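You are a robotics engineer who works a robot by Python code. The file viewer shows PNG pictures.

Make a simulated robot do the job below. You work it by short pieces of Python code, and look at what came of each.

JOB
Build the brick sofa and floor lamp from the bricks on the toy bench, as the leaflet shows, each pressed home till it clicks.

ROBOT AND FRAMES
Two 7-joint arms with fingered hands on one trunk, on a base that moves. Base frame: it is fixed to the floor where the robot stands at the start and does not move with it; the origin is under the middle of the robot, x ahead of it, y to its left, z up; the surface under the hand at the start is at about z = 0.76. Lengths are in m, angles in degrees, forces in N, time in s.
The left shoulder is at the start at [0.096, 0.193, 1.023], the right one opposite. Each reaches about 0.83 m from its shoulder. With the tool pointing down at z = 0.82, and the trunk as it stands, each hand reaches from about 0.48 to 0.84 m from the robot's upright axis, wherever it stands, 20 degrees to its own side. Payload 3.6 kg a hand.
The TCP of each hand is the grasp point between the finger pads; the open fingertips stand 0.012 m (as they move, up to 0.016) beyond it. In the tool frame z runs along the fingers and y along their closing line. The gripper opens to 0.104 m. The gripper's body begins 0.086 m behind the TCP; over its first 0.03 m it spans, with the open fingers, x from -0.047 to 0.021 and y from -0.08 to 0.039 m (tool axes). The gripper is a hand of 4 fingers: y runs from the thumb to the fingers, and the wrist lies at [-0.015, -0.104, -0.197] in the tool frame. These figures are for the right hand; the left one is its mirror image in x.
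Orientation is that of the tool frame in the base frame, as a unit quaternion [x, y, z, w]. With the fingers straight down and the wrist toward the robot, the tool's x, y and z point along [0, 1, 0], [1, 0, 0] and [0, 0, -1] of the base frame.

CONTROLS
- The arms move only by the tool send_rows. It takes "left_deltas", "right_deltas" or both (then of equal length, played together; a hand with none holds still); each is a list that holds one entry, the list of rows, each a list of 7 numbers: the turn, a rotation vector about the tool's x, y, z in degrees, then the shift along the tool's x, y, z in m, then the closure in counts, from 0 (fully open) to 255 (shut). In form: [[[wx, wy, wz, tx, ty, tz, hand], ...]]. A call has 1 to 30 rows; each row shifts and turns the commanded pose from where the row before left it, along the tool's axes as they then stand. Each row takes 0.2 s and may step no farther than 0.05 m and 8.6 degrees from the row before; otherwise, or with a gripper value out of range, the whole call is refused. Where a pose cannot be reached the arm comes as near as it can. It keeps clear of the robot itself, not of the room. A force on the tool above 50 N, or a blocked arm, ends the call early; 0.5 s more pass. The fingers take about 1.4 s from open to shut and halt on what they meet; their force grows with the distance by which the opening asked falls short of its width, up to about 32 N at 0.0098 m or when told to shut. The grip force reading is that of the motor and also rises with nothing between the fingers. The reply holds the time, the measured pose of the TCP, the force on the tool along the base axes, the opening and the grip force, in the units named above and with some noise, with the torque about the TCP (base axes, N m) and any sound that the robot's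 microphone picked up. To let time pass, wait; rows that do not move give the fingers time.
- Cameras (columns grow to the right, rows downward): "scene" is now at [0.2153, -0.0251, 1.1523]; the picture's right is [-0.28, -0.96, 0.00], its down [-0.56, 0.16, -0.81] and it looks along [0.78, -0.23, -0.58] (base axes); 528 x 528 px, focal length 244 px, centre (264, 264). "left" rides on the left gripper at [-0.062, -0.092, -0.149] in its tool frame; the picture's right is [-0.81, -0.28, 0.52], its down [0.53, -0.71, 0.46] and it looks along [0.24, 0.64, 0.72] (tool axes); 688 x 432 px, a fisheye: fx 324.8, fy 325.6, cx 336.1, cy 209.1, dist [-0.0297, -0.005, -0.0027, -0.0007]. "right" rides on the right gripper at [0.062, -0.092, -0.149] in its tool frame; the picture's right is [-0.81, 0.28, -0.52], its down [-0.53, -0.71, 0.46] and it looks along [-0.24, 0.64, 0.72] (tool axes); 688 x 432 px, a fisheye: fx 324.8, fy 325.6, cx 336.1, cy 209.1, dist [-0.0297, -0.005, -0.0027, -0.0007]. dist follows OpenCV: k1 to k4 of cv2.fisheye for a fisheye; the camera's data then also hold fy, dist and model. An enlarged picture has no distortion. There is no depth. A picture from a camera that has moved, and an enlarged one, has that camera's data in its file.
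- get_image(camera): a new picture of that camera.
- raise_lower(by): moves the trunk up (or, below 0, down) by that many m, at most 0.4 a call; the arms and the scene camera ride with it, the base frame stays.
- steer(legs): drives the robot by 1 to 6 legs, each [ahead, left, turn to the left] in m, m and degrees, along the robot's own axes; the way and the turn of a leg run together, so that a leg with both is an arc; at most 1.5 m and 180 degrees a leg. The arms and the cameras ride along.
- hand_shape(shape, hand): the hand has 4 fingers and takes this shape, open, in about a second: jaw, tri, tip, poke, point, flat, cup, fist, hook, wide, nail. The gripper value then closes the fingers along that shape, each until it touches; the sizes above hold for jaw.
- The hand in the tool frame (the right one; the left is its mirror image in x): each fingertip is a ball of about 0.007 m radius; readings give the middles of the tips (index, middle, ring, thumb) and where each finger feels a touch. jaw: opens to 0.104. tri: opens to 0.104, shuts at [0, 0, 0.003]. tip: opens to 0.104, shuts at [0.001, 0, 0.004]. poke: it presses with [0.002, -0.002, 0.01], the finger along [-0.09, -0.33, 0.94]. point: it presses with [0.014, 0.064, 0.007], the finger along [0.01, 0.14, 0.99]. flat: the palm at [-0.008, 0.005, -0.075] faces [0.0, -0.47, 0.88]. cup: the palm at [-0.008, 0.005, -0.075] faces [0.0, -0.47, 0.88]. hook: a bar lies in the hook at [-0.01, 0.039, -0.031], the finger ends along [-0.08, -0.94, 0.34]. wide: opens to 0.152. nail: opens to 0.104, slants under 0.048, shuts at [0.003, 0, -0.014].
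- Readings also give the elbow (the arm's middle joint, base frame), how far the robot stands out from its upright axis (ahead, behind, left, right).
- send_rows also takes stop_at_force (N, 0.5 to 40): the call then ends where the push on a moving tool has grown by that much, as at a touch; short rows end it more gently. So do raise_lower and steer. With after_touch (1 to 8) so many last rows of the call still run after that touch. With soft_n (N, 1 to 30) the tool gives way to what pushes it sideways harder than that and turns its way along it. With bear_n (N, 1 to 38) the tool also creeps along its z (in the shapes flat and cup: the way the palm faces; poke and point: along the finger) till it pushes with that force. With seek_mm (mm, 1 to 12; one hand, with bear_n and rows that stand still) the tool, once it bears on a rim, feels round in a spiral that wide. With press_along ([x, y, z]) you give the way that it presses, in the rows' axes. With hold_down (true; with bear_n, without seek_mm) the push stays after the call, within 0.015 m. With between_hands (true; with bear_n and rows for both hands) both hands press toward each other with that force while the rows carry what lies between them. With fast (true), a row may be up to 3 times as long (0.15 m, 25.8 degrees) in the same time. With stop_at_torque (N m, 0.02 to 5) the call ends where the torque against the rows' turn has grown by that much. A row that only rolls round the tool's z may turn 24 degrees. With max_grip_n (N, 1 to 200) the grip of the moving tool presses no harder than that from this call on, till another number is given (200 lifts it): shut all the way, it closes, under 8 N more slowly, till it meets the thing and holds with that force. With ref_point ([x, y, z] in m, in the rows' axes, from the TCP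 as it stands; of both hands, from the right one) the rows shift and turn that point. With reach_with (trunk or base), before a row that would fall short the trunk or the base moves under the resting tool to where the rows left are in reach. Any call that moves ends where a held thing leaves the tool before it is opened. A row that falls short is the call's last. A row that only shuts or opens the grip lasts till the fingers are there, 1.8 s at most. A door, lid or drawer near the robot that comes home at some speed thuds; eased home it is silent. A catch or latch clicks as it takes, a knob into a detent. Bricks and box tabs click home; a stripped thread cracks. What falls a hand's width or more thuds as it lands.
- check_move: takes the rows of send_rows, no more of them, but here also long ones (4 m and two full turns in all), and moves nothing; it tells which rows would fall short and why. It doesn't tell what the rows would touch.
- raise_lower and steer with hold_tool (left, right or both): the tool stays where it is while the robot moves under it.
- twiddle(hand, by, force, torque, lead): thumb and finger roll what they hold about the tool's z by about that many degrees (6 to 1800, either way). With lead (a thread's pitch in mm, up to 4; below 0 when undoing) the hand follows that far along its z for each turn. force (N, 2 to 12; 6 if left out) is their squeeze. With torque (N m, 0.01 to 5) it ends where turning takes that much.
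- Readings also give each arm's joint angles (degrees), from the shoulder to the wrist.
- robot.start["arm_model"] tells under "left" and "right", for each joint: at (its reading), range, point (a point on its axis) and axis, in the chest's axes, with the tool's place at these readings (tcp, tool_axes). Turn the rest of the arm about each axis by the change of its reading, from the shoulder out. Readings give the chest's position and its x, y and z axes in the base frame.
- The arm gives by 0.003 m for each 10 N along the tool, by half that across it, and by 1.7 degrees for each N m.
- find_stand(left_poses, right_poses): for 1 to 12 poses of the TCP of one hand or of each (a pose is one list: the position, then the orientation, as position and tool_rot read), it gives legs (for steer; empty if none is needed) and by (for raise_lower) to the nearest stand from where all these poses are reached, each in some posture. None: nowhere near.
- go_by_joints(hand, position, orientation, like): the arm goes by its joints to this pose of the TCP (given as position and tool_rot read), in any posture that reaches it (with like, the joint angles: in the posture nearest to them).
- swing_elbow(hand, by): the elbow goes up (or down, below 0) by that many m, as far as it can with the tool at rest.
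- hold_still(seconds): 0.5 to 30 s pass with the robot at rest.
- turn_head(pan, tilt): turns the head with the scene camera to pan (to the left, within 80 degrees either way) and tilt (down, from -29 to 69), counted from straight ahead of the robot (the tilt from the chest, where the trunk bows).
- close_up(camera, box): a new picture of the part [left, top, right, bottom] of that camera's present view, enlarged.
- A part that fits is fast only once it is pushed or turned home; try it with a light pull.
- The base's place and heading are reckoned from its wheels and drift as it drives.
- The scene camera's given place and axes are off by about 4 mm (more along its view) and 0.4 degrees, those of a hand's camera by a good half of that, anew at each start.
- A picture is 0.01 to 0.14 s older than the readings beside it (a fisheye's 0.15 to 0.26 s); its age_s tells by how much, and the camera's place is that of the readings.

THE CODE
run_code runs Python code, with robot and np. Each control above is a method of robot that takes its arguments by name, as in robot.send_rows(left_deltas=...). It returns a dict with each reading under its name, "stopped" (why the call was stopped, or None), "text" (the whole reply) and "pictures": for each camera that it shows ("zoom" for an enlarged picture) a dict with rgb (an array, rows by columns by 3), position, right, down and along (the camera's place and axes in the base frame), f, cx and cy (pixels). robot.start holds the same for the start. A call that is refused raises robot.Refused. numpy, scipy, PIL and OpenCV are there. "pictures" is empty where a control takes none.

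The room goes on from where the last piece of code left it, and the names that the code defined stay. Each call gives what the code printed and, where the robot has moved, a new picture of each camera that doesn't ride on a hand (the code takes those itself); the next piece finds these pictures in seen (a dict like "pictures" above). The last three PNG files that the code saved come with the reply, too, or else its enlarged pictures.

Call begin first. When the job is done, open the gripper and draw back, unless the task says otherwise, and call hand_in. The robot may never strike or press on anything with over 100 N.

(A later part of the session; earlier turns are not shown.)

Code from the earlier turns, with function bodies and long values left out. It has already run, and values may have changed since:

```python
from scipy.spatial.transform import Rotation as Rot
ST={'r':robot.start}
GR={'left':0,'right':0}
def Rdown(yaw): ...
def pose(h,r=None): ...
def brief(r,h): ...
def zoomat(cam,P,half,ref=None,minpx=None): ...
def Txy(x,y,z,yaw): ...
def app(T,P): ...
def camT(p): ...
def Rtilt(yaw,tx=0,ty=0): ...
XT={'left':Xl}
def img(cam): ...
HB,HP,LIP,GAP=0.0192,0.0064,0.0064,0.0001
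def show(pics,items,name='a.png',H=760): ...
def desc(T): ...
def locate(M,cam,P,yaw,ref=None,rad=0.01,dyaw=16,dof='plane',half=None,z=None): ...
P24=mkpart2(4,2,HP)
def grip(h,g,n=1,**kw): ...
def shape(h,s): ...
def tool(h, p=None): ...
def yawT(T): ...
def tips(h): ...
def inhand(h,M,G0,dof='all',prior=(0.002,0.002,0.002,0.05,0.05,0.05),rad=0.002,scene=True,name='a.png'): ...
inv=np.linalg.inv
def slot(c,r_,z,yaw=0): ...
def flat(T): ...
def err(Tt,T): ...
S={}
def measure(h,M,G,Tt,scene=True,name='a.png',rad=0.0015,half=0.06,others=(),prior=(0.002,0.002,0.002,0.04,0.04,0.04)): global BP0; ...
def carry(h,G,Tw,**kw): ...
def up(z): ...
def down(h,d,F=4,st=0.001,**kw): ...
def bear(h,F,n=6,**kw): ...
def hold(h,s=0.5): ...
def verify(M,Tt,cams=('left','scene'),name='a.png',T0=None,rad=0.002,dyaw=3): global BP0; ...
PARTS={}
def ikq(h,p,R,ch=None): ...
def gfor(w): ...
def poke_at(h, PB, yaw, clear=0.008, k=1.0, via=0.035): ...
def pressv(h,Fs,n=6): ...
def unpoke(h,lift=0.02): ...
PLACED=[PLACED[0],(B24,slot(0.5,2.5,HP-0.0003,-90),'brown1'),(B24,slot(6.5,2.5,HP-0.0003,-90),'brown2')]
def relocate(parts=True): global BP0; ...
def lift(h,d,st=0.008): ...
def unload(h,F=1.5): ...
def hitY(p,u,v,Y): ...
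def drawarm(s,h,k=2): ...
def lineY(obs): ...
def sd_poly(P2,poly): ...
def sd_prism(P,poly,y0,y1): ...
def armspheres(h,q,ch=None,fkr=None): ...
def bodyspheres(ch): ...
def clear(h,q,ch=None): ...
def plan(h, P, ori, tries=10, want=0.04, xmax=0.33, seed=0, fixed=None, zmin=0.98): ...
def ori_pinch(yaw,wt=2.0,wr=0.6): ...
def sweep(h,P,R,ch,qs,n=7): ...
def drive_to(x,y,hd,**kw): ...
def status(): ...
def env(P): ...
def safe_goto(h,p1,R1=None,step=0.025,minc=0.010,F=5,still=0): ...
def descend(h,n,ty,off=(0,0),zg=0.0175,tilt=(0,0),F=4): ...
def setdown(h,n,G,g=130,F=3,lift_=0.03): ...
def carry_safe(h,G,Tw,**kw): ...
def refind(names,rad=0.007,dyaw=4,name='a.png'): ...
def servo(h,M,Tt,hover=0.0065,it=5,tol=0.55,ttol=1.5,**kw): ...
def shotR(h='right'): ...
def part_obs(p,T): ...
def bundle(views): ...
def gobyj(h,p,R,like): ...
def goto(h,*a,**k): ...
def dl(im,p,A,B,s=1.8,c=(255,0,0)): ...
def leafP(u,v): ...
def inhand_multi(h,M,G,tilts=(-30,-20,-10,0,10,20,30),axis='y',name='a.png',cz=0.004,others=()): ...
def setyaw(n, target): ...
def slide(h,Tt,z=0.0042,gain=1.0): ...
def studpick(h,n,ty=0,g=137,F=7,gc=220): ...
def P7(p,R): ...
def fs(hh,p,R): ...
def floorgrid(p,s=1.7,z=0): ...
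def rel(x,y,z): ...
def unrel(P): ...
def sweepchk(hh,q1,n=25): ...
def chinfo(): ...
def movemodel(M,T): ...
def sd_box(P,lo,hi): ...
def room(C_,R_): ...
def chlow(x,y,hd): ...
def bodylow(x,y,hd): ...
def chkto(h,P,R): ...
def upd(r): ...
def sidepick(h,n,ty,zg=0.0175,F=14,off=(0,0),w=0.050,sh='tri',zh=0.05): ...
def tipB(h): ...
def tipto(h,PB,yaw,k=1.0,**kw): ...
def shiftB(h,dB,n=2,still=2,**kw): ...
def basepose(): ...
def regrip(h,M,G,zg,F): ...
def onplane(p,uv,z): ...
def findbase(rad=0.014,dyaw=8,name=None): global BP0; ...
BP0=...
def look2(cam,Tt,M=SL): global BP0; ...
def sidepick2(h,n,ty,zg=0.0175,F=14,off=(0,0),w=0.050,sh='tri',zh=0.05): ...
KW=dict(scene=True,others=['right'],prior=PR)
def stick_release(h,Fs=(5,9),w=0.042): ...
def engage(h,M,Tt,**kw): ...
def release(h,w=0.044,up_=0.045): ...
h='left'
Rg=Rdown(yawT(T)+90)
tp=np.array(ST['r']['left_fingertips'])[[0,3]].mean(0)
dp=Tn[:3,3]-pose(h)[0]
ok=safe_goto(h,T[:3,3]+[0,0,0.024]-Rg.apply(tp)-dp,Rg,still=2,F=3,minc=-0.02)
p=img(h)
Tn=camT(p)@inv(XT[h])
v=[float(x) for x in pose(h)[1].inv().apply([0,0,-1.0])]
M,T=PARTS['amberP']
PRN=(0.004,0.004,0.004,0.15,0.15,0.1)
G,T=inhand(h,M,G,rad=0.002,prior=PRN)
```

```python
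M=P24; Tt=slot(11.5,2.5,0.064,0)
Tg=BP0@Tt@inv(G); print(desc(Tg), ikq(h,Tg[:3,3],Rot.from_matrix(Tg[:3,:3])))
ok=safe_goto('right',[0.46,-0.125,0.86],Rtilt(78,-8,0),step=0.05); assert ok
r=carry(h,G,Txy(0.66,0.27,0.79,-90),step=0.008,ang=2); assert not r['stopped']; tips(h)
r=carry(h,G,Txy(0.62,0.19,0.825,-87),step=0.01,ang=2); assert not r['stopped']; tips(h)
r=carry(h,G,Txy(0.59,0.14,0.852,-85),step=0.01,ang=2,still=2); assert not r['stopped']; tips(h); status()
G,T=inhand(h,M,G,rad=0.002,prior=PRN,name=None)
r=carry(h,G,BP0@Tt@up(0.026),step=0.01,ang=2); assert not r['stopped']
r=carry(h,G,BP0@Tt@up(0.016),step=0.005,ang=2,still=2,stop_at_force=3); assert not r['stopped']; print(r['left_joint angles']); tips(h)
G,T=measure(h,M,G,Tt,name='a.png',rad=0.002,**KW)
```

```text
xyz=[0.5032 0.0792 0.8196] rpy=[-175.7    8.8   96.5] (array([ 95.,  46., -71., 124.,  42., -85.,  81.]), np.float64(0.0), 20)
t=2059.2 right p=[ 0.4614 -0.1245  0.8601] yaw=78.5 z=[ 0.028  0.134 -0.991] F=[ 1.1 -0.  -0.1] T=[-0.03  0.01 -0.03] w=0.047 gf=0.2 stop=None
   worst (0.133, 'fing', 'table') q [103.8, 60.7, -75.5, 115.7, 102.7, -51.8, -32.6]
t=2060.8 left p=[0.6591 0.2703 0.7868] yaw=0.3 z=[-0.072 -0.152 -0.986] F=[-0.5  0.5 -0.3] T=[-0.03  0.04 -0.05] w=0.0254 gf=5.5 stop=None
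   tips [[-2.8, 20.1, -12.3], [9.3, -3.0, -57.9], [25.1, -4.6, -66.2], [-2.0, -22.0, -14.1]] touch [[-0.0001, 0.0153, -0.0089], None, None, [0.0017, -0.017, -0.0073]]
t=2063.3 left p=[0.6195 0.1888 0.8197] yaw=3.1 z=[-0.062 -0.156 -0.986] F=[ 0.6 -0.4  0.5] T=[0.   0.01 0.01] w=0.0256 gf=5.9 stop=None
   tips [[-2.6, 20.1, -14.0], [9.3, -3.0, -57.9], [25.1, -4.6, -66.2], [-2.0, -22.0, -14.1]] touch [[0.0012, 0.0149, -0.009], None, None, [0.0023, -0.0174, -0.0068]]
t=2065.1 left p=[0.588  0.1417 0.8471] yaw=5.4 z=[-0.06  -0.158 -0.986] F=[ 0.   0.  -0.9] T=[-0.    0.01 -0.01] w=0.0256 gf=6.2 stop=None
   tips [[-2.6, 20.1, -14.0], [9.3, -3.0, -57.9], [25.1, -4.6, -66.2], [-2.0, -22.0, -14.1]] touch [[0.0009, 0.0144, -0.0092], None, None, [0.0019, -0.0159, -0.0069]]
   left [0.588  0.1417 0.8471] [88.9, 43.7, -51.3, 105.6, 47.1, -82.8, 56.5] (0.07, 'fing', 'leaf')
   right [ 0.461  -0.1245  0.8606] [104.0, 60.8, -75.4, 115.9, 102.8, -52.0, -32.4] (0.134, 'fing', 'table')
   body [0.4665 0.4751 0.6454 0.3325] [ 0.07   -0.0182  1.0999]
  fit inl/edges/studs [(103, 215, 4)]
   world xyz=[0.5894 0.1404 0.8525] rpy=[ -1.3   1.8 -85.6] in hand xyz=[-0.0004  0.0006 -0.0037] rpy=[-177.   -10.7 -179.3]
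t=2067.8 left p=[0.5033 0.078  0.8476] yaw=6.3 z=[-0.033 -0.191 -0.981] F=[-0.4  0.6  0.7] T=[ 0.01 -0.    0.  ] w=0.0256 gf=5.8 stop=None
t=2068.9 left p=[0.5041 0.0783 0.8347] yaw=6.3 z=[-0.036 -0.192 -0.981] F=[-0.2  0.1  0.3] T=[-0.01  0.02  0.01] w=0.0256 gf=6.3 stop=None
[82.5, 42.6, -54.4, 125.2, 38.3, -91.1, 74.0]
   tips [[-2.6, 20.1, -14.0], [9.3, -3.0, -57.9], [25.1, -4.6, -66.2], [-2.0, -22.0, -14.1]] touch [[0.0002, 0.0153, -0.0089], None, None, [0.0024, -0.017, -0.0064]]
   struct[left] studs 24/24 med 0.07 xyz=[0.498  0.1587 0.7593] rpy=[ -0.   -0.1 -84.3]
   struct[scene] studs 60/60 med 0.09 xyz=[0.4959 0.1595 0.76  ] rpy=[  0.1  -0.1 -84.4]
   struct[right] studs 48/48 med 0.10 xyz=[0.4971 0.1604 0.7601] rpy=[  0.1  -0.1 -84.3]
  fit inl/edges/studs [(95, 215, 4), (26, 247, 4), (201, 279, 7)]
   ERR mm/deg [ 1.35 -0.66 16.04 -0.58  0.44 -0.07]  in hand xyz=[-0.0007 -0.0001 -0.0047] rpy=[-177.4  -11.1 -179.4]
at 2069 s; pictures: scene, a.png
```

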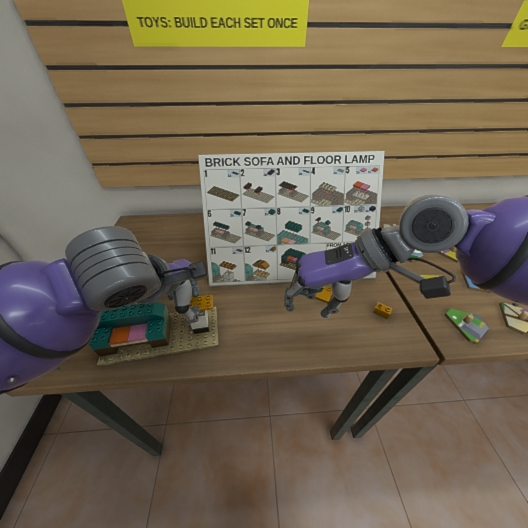

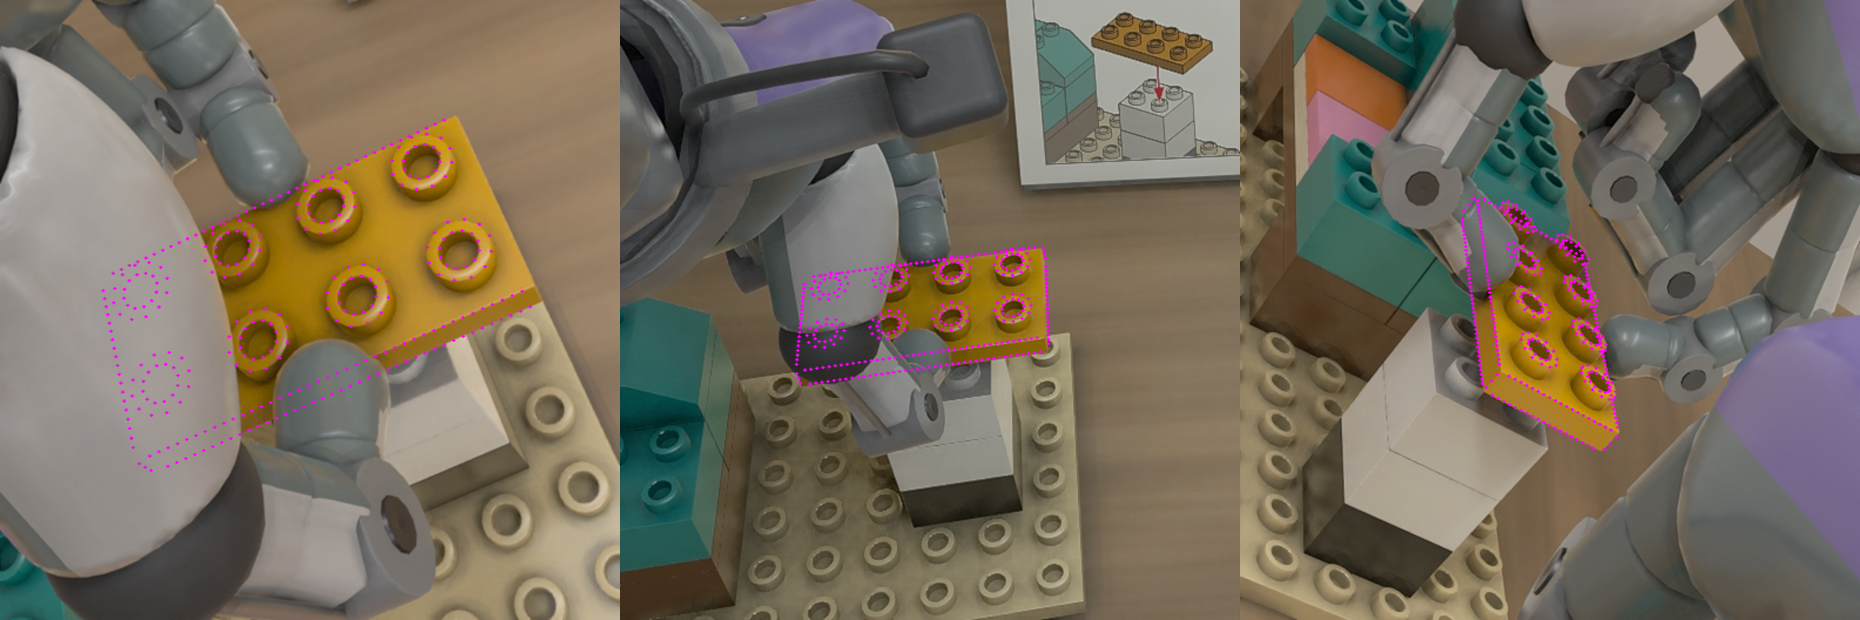

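```python
ok=servo(h,M,Tt,hover=0.0065,name='b.png',tol=0.45,**KW); print(ok,err(Tt,S['T']).round(2)); tips(h)
if ok:
    e=err(Tt,S['T'])
    r=down(h,(e[2]-3.2)/1000,1.8,0.0006); hold(h); tips(h)
    G,T=measure(h,M,S['G'],Tt,**KW)
```

```text
struct[left] studs 20/20 med 0.05 xyz=[0.4977 0.16   0.7599] rpy=[ -0.   -0.1 -84.4]
   struct[scene] studs 50/52 med 0.08 xyz=[0.4959 0.1595 0.7598] rpy=[  0.   -0.1 -84.3]
   struct[right] studs 47/47 med 0.08 xyz=[0.4971 0.1605 0.7601] rpy=[  0.1  -0.1 -84.2]
  fit inl/edges/studs [(101, 215, 4), (55, 247, 4), (192, 279, 7)]
   ERR mm/deg [-0.75 -0.44  7.85 -0.11  0.53 -0.09]  in hand xyz=[-0.0007  0.0001 -0.0043] rpy=[-177.4  -11.3 -179.4]
   struct[left] studs 19/20 med 0.06 xyz=[0.498  0.1591 0.7596] rpy=[ -0.1  -0.1 -84.3]
   struct[scene] studs 49/50 med 0.08 xyz=[0.4959 0.1596 0.7598] rpy=[ -0.   -0.1 -84.3]
   struct[right] studs 46/47 med 0.09 xyz=[0.4972 0.1606 0.76  ] rpy=[  0.1  -0.1 -84.2]
  fit inl/edges/studs [(102, 215, 4), (79, 247, 4), (185, 279, 7)]
   ERR mm/deg [-0.69 -0.31  6.38  0.06  0.08 -0.11]  in hand xyz=[-0.0005  0.0002 -0.0041] rpy=[-177.1  -11.3 -179.4]
   struct[left] studs 20/20 med 0.07 xyz=[0.4966 0.1591 0.7607] rpy=[ -0.   -0.  -84.3]
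   struct[scene] studs 53/54 med 0.08 xyz=[0.4959 0.1596 0.7599] rpy=[  0.1  -0.  -84.3]
   struct[right] studs 48/49 med 0.09 xyz=[0.4972 0.1605 0.7601] rpy=[  0.1  -0.1 -84.2]
  fit inl/edges/studs [(99, 215, 4), (72, 247, 4), (173, 279, 7)]
   ERR mm/deg [ 0.44  0.45  6.47  0.05  0.08 -0.07]  in hand xyz=[-0.0005  0.0001 -0.0042] rpy=[-177.2  -11.3 -179.4]
   struct[left] studs 20/20 med 0.06 xyz=[0.4968 0.1603 0.7602] rpy=[ -0.2  -0.1 -84.2]
   struct[scene] studs 52/52 med 0.08 xyz=[0.4959 0.1595 0.7598] rpy=[  0.   -0.1 -84.3]
   struct[right] studs 50/50 med 0.08 xyz=[0.4973 0.1607 0.7599] rpy=[  0.1  -0.1 -84.2]
  fit inl/edges/studs [(100, 215, 4), (83, 247, 4), (177, 279, 7)]
   ERR mm/deg [ 0.27 -0.59  6.57  0.06  0.07 -0.09]  in hand xyz=[-0.0005  0.0002 -0.0042] rpy=[-177.2  -11.3 -179.4]
   struct[left] studs 20/20 med 0.08 xyz=[0.4973 0.1581 0.7597] rpy=[  0.   -0.1 -84.3]
   struct[scene] studs 51/51 med 0.09 xyz=[0.4959 0.1596 0.7598] rpy=[  0.   -0.1 -84.4]
   struct[right] studs 47/48 med 0.08 xyz=[0.4971 0.1602 0.7601] rpy=[  0.1  -0.1 -84.2]
  fit inl/edges/studs [(102, 215, 4), (75, 247, 4), (181, 279, 7)]
   ERR mm/deg [-0.78 -0.34  6.45  0.05  0.11 -0.11]  in hand xyz=[-0.0005  0.0002 -0.0042] rpy=[-177.2  -11.3 -179.4]
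False [-0.78 -0.34  6.45  0.05  0.11 -0.11]
   tips [[-2.6, 20.1, -14.0], [9.3, -3.0, -57.9], [25.1, -4.6, -66.2], [-2.0, -22.0, -14.1]] touch [[0.001, 0.0147, -0.0088], None, None, [0.0018, -0.0168, -0.0061]]
at 2073 s; pictures: scene, b.png
```

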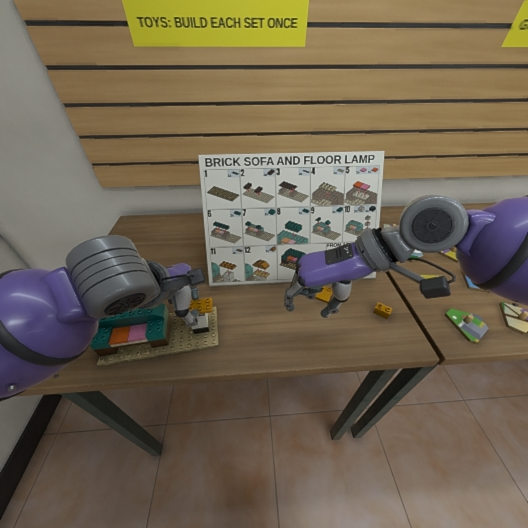

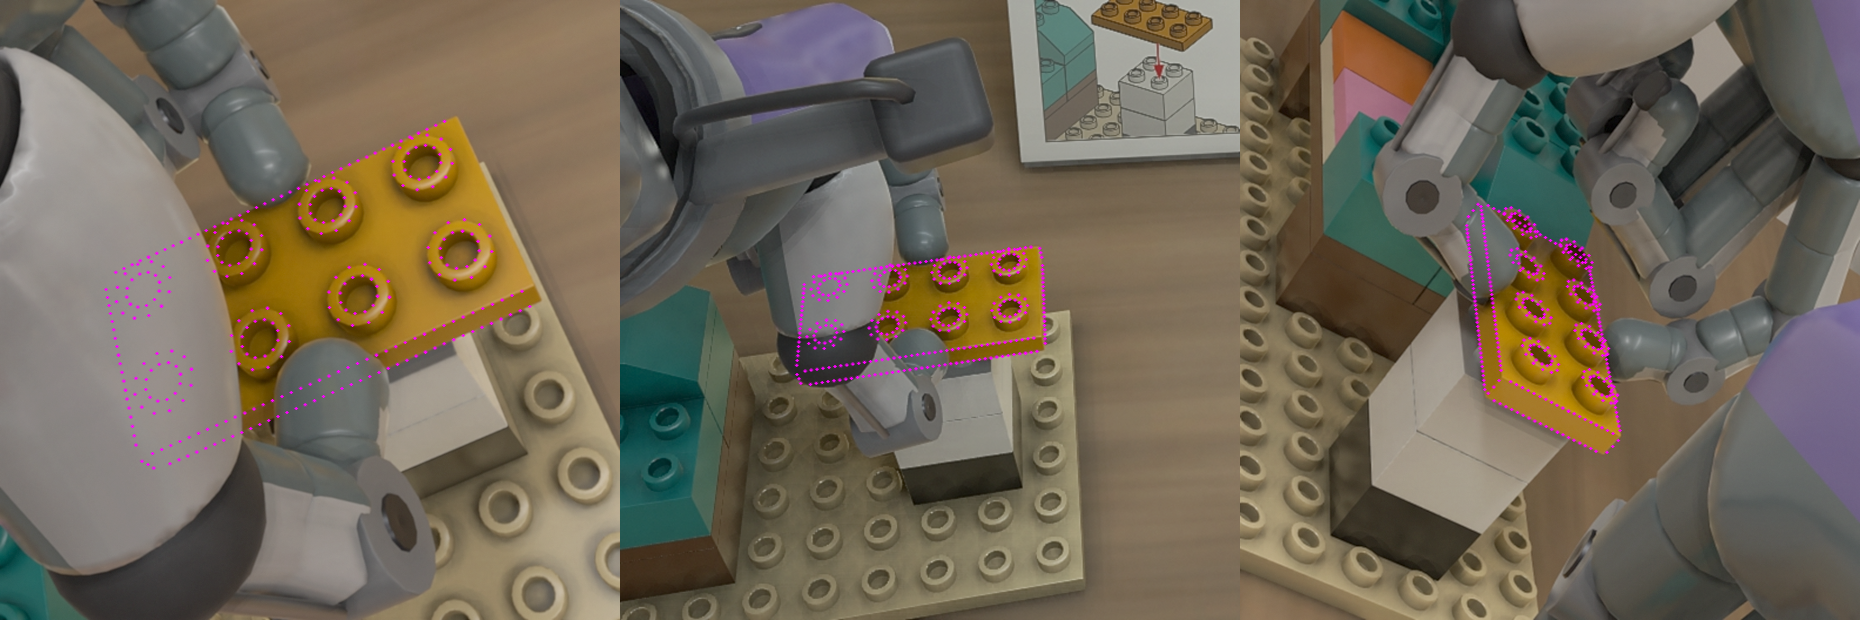

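```python
r=slide(h,Tt,0.0045,0.85); G,T=measure(h,M,S['G'],Tt,name=None,**KW)
e=err(Tt,T)
if np.hypot(e[0],e[1])>0.5:
    r=slide(h,Tt,0.0042,0.6); G,T=measure(h,M,S['G'],Tt,name=None,**KW); e=err(Tt,T)
r=down(h,max(0.0008,(e[2]-3.0)/1000),1.8,0.0005); hold(h); tips(h)
G,T=measure(h,M,S['G'],Tt,**KW)
```

```text
struct[left] studs 20/20 med 0.06 xyz=[0.4968 0.1596 0.7606] rpy=[ -0.   -0.1 -84.3]
   struct[scene] studs 52/53 med 0.08 xyz=[0.4959 0.1596 0.7599] rpy=[  0.   -0.1 -84.3]
   struct[right] studs 43/45 med 0.12 xyz=[0.4972 0.1607 0.7601] rpy=[  0.1  -0.1 -84.2]
  fit inl/edges/studs [(77, 215, 4), (79, 247, 4), (177, 279, 7)]
   ERR mm/deg [ 0.36  0.41  5.48  0.08  0.13 -0.09]  in hand xyz=[-0.0006  0.     -0.0043] rpy=[-177.2  -11.4 -179.4]
   struct[left] studs 21/21 med 0.08 xyz=[0.4979 0.1605 0.7595] rpy=[  0.    0.  -84.3]
   struct[scene] studs 51/51 med 0.08 xyz=[0.4959 0.1595 0.7598] rpy=[  0.   -0.1 -84.4]
   struct[right] studs 47/48 med 0.08 xyz=[0.4973 0.1606 0.76  ] rpy=[  0.1  -0.1 -84.2]
  fit inl/edges/studs [(97, 215, 4), (79, 247, 4), (186, 279, 7)]
   ERR mm/deg [ 0.41  0.31  4.34  0.03  0.15 -0.08]  in hand xyz=[-0.0006  0.0001 -0.0043] rpy=[-177.2  -11.4 -179.4]
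t=2074.8 left p=[0.5063 0.0803 0.8237] yaw=6.1 z=[-0.029 -0.2   -0.979] F=[0.  0.2 0.9] T=[0.02 0.04 0.  ] w=0.0261 gf=6.0 stop=None
t=2075.3 left p=[0.5063 0.0803 0.8237] yaw=6.1 z=[-0.029 -0.2   -0.979] F=[ 0.7 -0.5  0.1] T=[-0.    0.01 -0.01] w=0.0261 gf=6.0 stop=None
   tips [[-2.6, 20.1, -14.0], [9.3, -3.0, -57.9], [25.1, -4.6, -66.2], [-2.0, -22.0, -14.1]] touch [[0.0007, 0.0155, -0.0089], None, None, [0.0012, -0.0171, -0.0071]]
   struct[left] studs 20/20 med 0.07 xyz=[0.4969 0.1602 0.7605] rpy=[ -0.1   0.  -84.2]
   struct[scene] studs 45/46 med 0.07 xyz=[0.4961 0.16   0.7597] rpy=[ -0.   -0.1 -84.2]
   struct[right] studs 51/52 med 0.08 xyz=[0.4975 0.1613 0.7599] rpy=[  0.1  -0.1 -84.1]
  fit inl/edges/studs [(102, 215, 4), (96, 247, 4), (181, 279, 7)]
   ERR mm/deg [ 0.02  0.    3.6   0.15 -0.35 -0.11]  in hand xyz=[-0.0007  0.0001 -0.0043] rpy=[-177.1  -10.8 -179.5]
at 2075 s; pictures: scene, a.png
```

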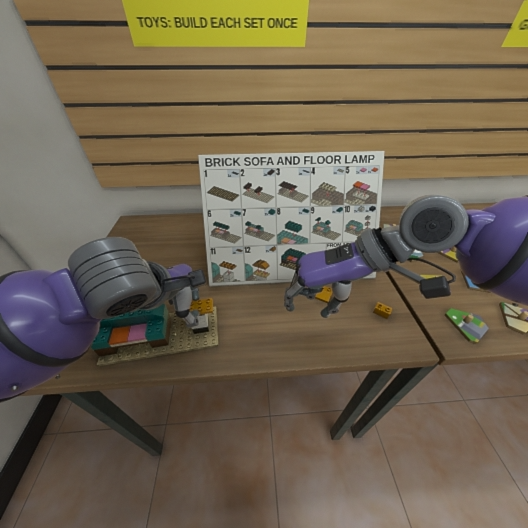

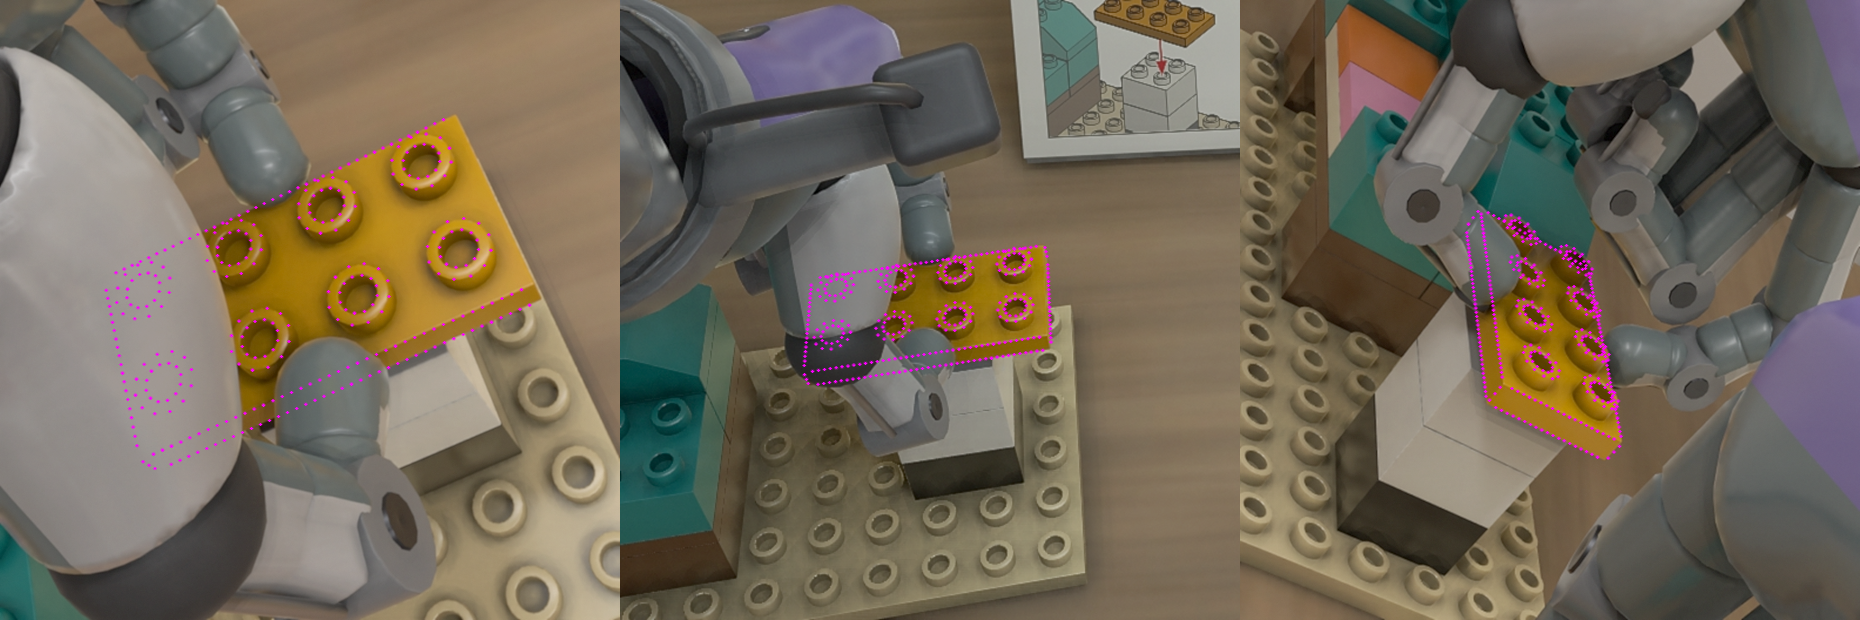

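```python
S['allow_loss']=True
ok=pressv(h,(3,5),5); tips(h)
G,T=measure(h,M,S['G'],Tt,name=None,**KW)
unload(h,1.0)
r=grip(h,150,3,max_grip_n=20); brief(r,h); tips(h)
S['allow_loss']=False
r=down(h,-0.012,None,0.003); lift(h,0.05)
T=verify(M,Tt,cams=('right','scene'),T0=Tt@up(0.003),rad=0.001,dyaw=1)
```

```text
t=2076.5 left p=[0.5059 0.0795 0.8215] yaw=6.6 z=[-0.028 -0.203 -0.979] F=[-0.3  0.2  2.1] T=[-0.02  0.02 -0.02] w=0.0261 gf=6.3 stop=None
t=2077.8 left p=[0.5058 0.0794 0.8211] yaw=6.5 z=[-0.024 -0.205 -0.979] F=[-0.1  0.5  4.5] T=[0.02 0.03 0.01] w=0.0265 gf=5.7 stop=None
   tips [[-2.6, 20.1, -14.0], [9.3, -3.0, -57.9], [25.1, -4.6, -66.2], [-2.2, -21.4, -14.9]] touch [[0.0014, 0.0153, -0.0089], None, None, [0.0005, -0.0172, -0.0085]]
   struct[left] studs 21/21 med 0.06 xyz=[0.4972 0.1587 0.7607] rpy=[ -0.1  -0.  -84.1]
   struct[scene] studs 45/45 med 0.07 xyz=[0.4963 0.16   0.7594] rpy=[ -0.   -0.  -84.2]
   struct[right] studs 50/52 med 0.08 xyz=[0.4974 0.1612 0.7599] rpy=[  0.1  -0.1 -84.1]
  fit inl/edges/studs [(102, 215, 4), (82, 247, 4), (187, 279, 7)]
   ERR mm/deg [ 0.04  0.09  3.06  0.23 -0.55 -0.12]  in hand xyz=[-0.0006  0.0003 -0.0048] rpy=[-177.2  -11.  -179.2]
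t=2079.0 left p=[0.5058 0.0794 0.8213] yaw=6.4 z=[-0.027 -0.205 -0.978] F=[-0.3  0.3 -0.1] T=[-0.02  0.02 -0.02] w=0.0263 gf=5.9 stop=None
t=2080.6 left p=[0.5058 0.0794 0.8211] yaw=6.4 z=[-0.027 -0.205 -0.978] F=[-0.6  0.7  0.7] T=[ 0.    0.   -0.03] w=0.0423 gf=0.1 stop=None
   tips [[-0.3, 29.4, -14.2], [9.7, -4.4, -47.9], [24.9, -7.2, -55.4], [-0.7, -29.4, -15.3]] touch None
t=2081.8 left p=[0.5057 0.0805 0.8339] yaw=6.4 z=[-0.027 -0.205 -0.978] F=[-0.4 -0.3 -0.3] T=[-0.02 -0.04 -0.01] w=0.0423 gf=0.2 stop=None
t=2083.6 left p=[0.5044 0.0802 0.8835] yaw=6.4 z=[-0.027 -0.205 -0.978] F=[-0.   0.3  0. ] T=[0.01 0.   0.01] w=0.0423 gf=0.0 stop=None
   struct[right] studs 70/70 med 0.10 xyz=[0.4973 0.1606 0.7602] rpy=[  0.1  -0.1 -84.1]
   struct[scene] studs 60/60 med 0.08 xyz=[0.4961 0.16   0.7599] rpy=[  0.   -0.  -84.2]
  fit inl/edges/studs [(253, 279, 8), (144, 247, 6)]
   VERIFY [-0.06  0.11  2.96  0.42 -0.6  -0.12]
at 2084 s; pictures: scene, a.png
```

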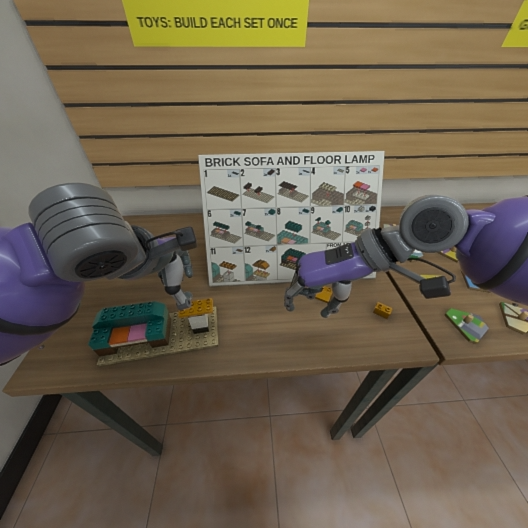

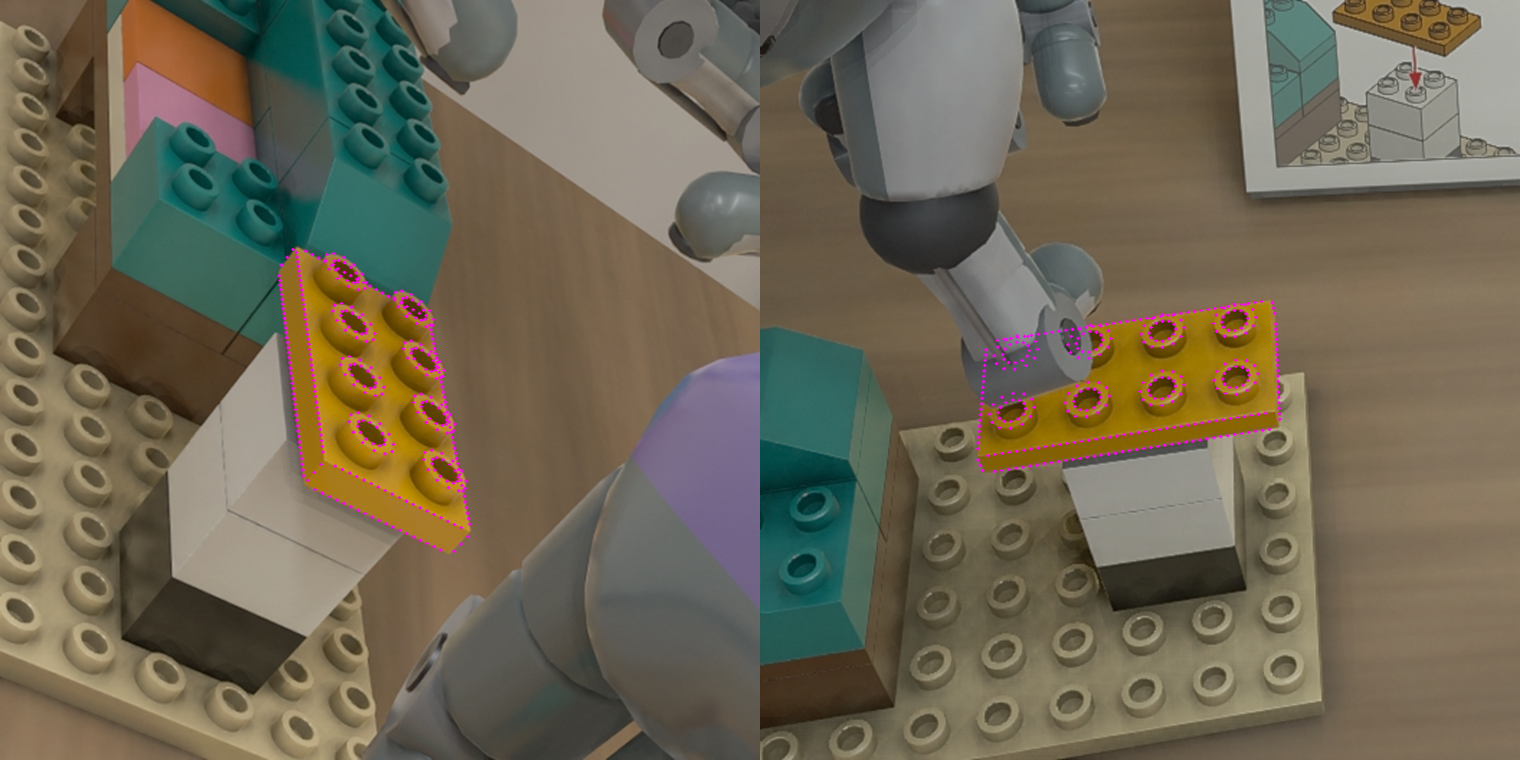

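```python
c0=Tt[:3,3]; lift(h,0.02)
r=poke_at(h,c0+[0.0003,-0.0042,HP+0.003],-10,via=0.04); print((tipB(h)-c0)*1000, r['left_joint angles'])
q=img('right'); z1=zoomat('right',app(BP0@Tt,[0,0,0.01]),0.04,q); q=img('left'); z2=zoomat('left',app(BP0@Tt,[0,0,0.01]),0.04,q)
show([z1,z2],[],'a.png')
```

```text
t=2084.6 left p=[0.5041 0.0812 0.9035] yaw=6.4 z=[-0.027 -0.205 -0.978] F=[ 0.8 -0.2 -0.2] T=[-0.01  0.02  0.03] w=0.0423 gf=0.0 stop=None
   tip err [0.3 0.4 6.2]
t=2092.1 left p=[0.4987 0.0833 0.8439] yaw=-9.0 z=[ 0.311 -0.15  -0.938] F=[-0.2  0.5  1.8] T=[0.   0.   0.02] w=0.0002 gf=0.0 stop=stopped in row 9 (left hand): the force on the tool changed by as much as was asked; the commanded pose now lies on the row's line, as far along as the tool got
   > stopped in row 9 (left hand): the force on the tool changed by as much as was asked; the commanded pose now lies on the row's line, as far along as the tool got
[-0.3969 -4.0314 17.9431] [74.3, 52.6, -58.3, 136.9, 15.0, -72.7, 67.4]
at 2092 s; pictures: scene, a.png
```

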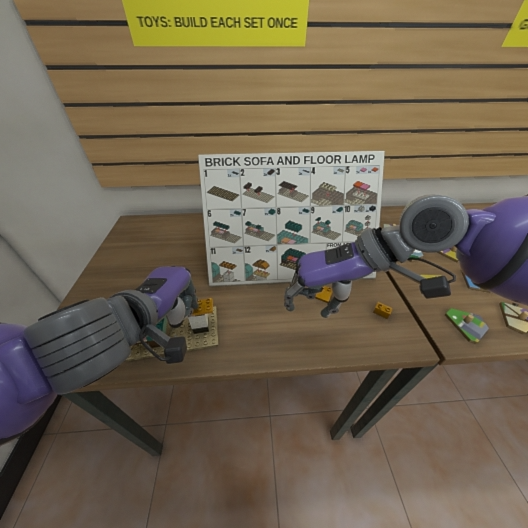

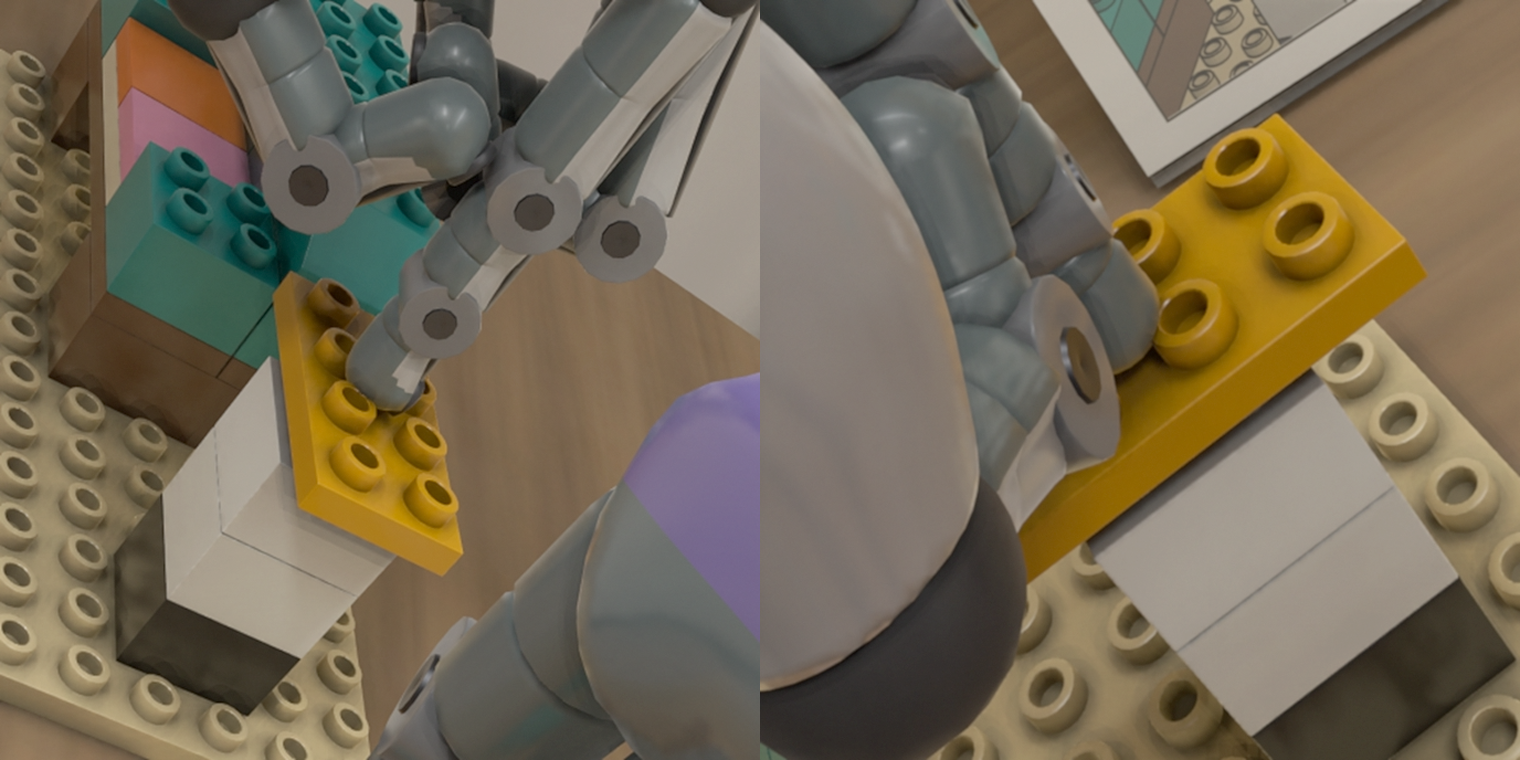

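```python
ok=pressv(h,(5,9,12,15,18)); print(ok,(tipB(h)-c0)*1000)
if ok:
    unpoke(h,0.05)
    ok=safe_goto('left',[0.48,0.25,0.90],Rdown(-50),step=0.04)
    findbase()
    T=verify(M,Tt,cams=('right','scene'),rad=0.001,dyaw=1)
else:
    look2('right',Tt,M)
```

```text
t=2093.7 left p=[0.5009 0.0841 0.8425] yaw=-9.1 z=[ 0.309 -0.141 -0.941] F=[0.6 0.1 4.5] T=[-0.01 -0.03  0.  ] w=0.0002 gf=0.0 stop=None
t=2095.4 left p=[0.4997 0.0844 0.8397] yaw=-9.0 z=[ 0.315 -0.143 -0.938] F=[3.9 0.5 9.8] T=[-0.01 -0.04 -0.01] w=0.0002 gf=0.0 stop=None
t=2096.9 left p=[0.5008 0.083  0.8389] yaw=-9.0 z=[ 0.32  -0.142 -0.937] F=[ 3.2  1.3 12.6] T=[ 0.01 -0.05  0.03] w=0.0002 gf=0.1 stop=None
t=2098.2 left p=[0.499  0.0831 0.8396] yaw=-9.0 z=[ 0.319 -0.146 -0.936] F=[-1.4  1.9 15.2] T=[-0.05 -0.04  0.  ] w=0.0002 gf=0.0 stop=None
   > heard: click
True [-0.6927 -3.2113 13.6835]
t=2099.4 left p=[0.5    0.0845 0.8407] yaw=-9.0 z=[ 0.31  -0.142 -0.94 ] F=[0.1 0.7 2.2] T=[-0.03 -0.    0.01] w=0.0002 gf=0.1 stop=None
t=2100.5 left p=[0.5007 0.0839 0.8438] yaw=-9.0 z=[ 0.31  -0.142 -0.94 ] F=[-0.4  0.5  0. ] T=[-0.01  0.   -0.01] w=0.0002 gf=0.2 stop=None
t=2102.1 left p=[0.4998 0.084  0.8886] yaw=-9.0 z=[ 0.31  -0.142 -0.94 ] F=[ 0.4 -0.8  0.2] T=[0.01 0.04 0.  ] w=0.0002 gf=0.1 stop=None
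t=2112.0 left p=[0.4787 0.25   0.9008] yaw=-50.1 z=[ 0.  0. -1.] F=[ 0.2  0.5 -0.4] T=[ 0.04  0.01 -0.01] w=0.0002 gf=0.1 stop=None
   worst (0.144, 'fing', 'leaf') q [87.0, 77.6, -47.9, 114.2, 97.0, -63.5, -18.3]
   struct[scene] studs 45/46 med 0.09 xyz=[0.4961 0.1598 0.7598] rpy=[ -0.   -0.  -84.2]
   base moved xyz=[ 0.0002 -0.      0.    ] rpy=[0. 0. 0.]  now xyz=[0.4961 0.1598 0.7597] rpy=[  0.    0.  -84.2]
   struct[right] studs 73/73 med 0.09 xyz=[0.4976 0.161  0.7599] rpy=[  0.1  -0.1 -84.1]
   struct[scene] studs 61/61 med 0.07 xyz=[0.4961 0.1598 0.7599] rpy=[  0.   -0.  -84.2]
  fit inl/edges/studs [(246, 279, 8), (147, 247, 8)]
   VERIFY [-0.04 -0.06 -0.13 -0.19  0.06 -0.24]
at 2112 s; pictures: scene, a.png
```

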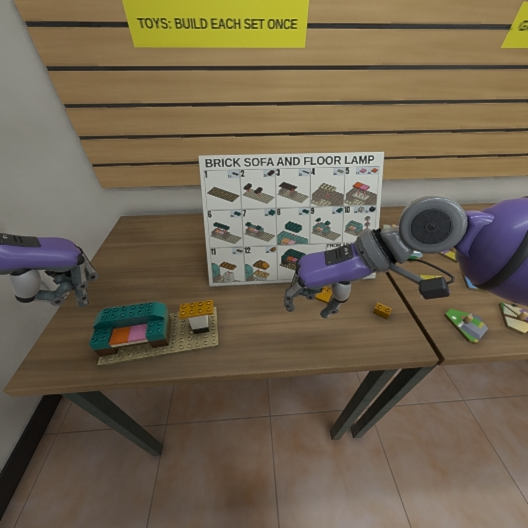

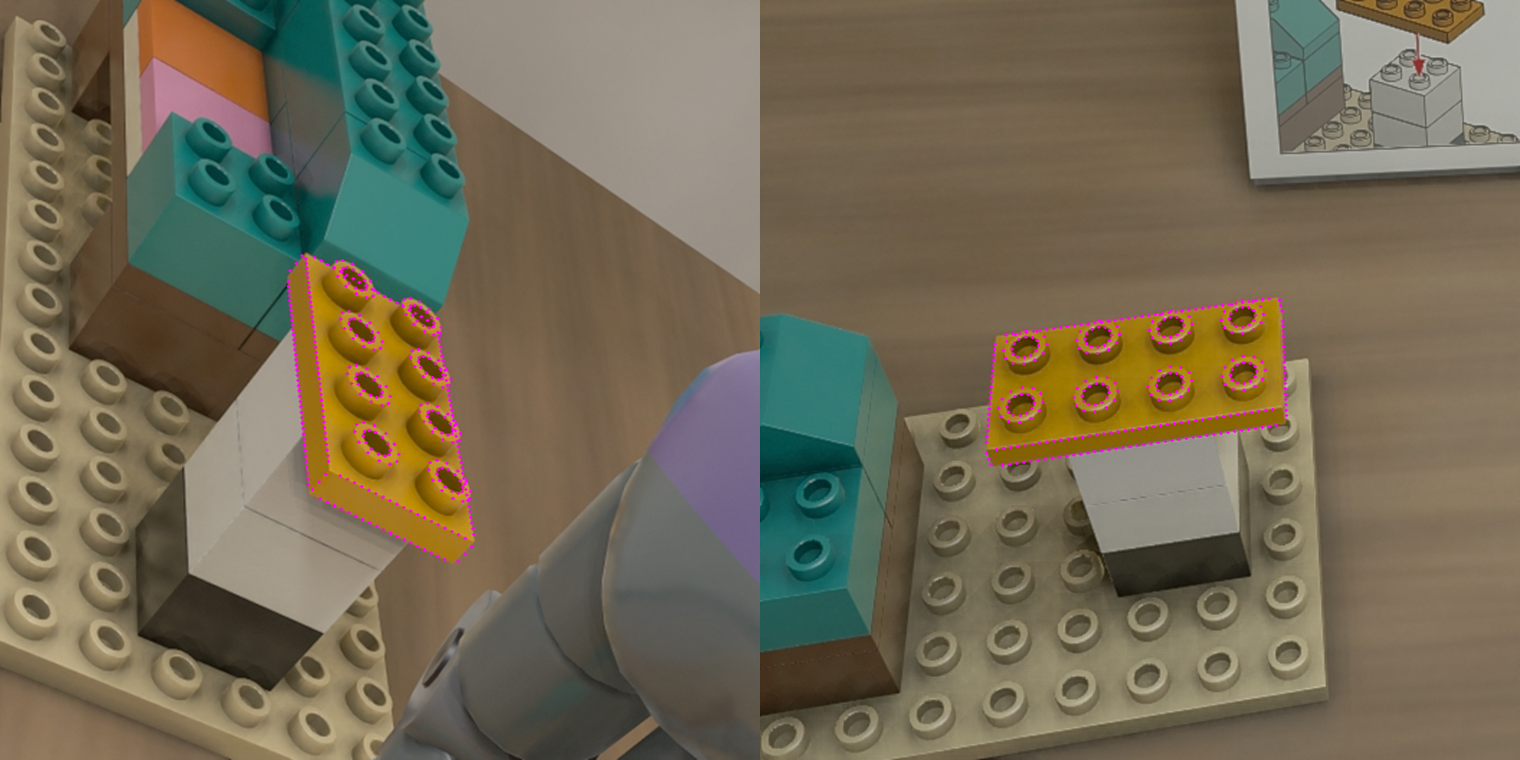

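```python
PLACED.append((P24,Tt,'amberP')); PARTS.pop('amberP')
shape('left','tip'); grip('left',140,2)
ok=safe_goto('left',[0.48,0.285,0.885],Rtilt(-78,-8,0),step=0.04); assert ok
h='right'; M,T=PARTS['amber1']
shape(h,'tri'); grip(h,gfor(0.046),2,max_grip_n=20)
ok=safe_goto(h,[0.545,-0.20,0.85],Rdown(yawT(T)-90),step=0.04); assert ok
P=app(T,[-0.0035,0,0])
ok=safe_goto(h,[P[0]-0.002,P[1],0.806],Rdown(yawT(T)-90),step=0.02,F=3,still=2); assert ok
p=img(h); T,z_=locate(M,h,T[:3,3],yawT(T),p,rad=0.005,dyaw=4); PARTS['amber1']=(M,T)
show([z_,zoomat('scene',T[:3,3]+[0,0,0.03],0.09)],[(M,T)],'a.png'); status()
```

```text
t=2119.1 left p=[0.4789 0.2846 0.8857] yaw=-77.7 z=[ 0.029 -0.142 -0.989] F=[-0.4  0.4 -0.7] T=[-0.02 -0.03  0.  ] w=0.0463 gf=0.0 stop=None
   worst (0.158, 'fing', 'table') q [82.0, 73.6, -44.0, 94.3, 120.3, -75.6, -64.8]
t=2128.5 right p=[ 0.545  -0.1995  0.8497] yaw=56.7 z=[ 0.002  0.002 -1.   ] F=[0.1 0.2 0.5] T=[ 0.04 -0.01 -0.04] w=0.0466 gf=0.0 stop=None
   worst (0.076, 'fing', 'leaf') q [106.3, 59.1, -75.9, 101.9, 92.6, -55.5, -18.6]
t=2131.8 right p=[ 0.5696 -0.199   0.8069] yaw=56.7 z=[ 0.002  0.002 -1.   ] F=[-0.   0.1  0.4] T=[ 0.    0.01 -0.01] w=0.0466 gf=0.0 stop=None
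   worst (0.034, 'fing', 'leaf') q [104.5, 54.6, -79.1, 93.4, 93.4, -51.4, -24.2]
  fit inl/edges/studs [(163, 229, 2)]
   xyz=[ 0.5707 -0.1967  0.7597] rpy=[  0.    0.  146.6] 21.3
   left [0.4789 0.2845 0.8855] [84.7, 74.3, -47.1, 94.4, 121.2, -75.0, -65.2] (0.158, 'fing', 'table')
   right [ 0.5696 -0.199   0.8069] [104.5, 54.6, -79.1, 93.4, 93.4, -51.4, -24.2] (0.034, 'fing', 'leaf')
   body [0.4677 0.4763 0.6464 0.3333] [ 0.0691 -0.0179  1.1004]
at 2132 s; pictures: scene, a.png
```

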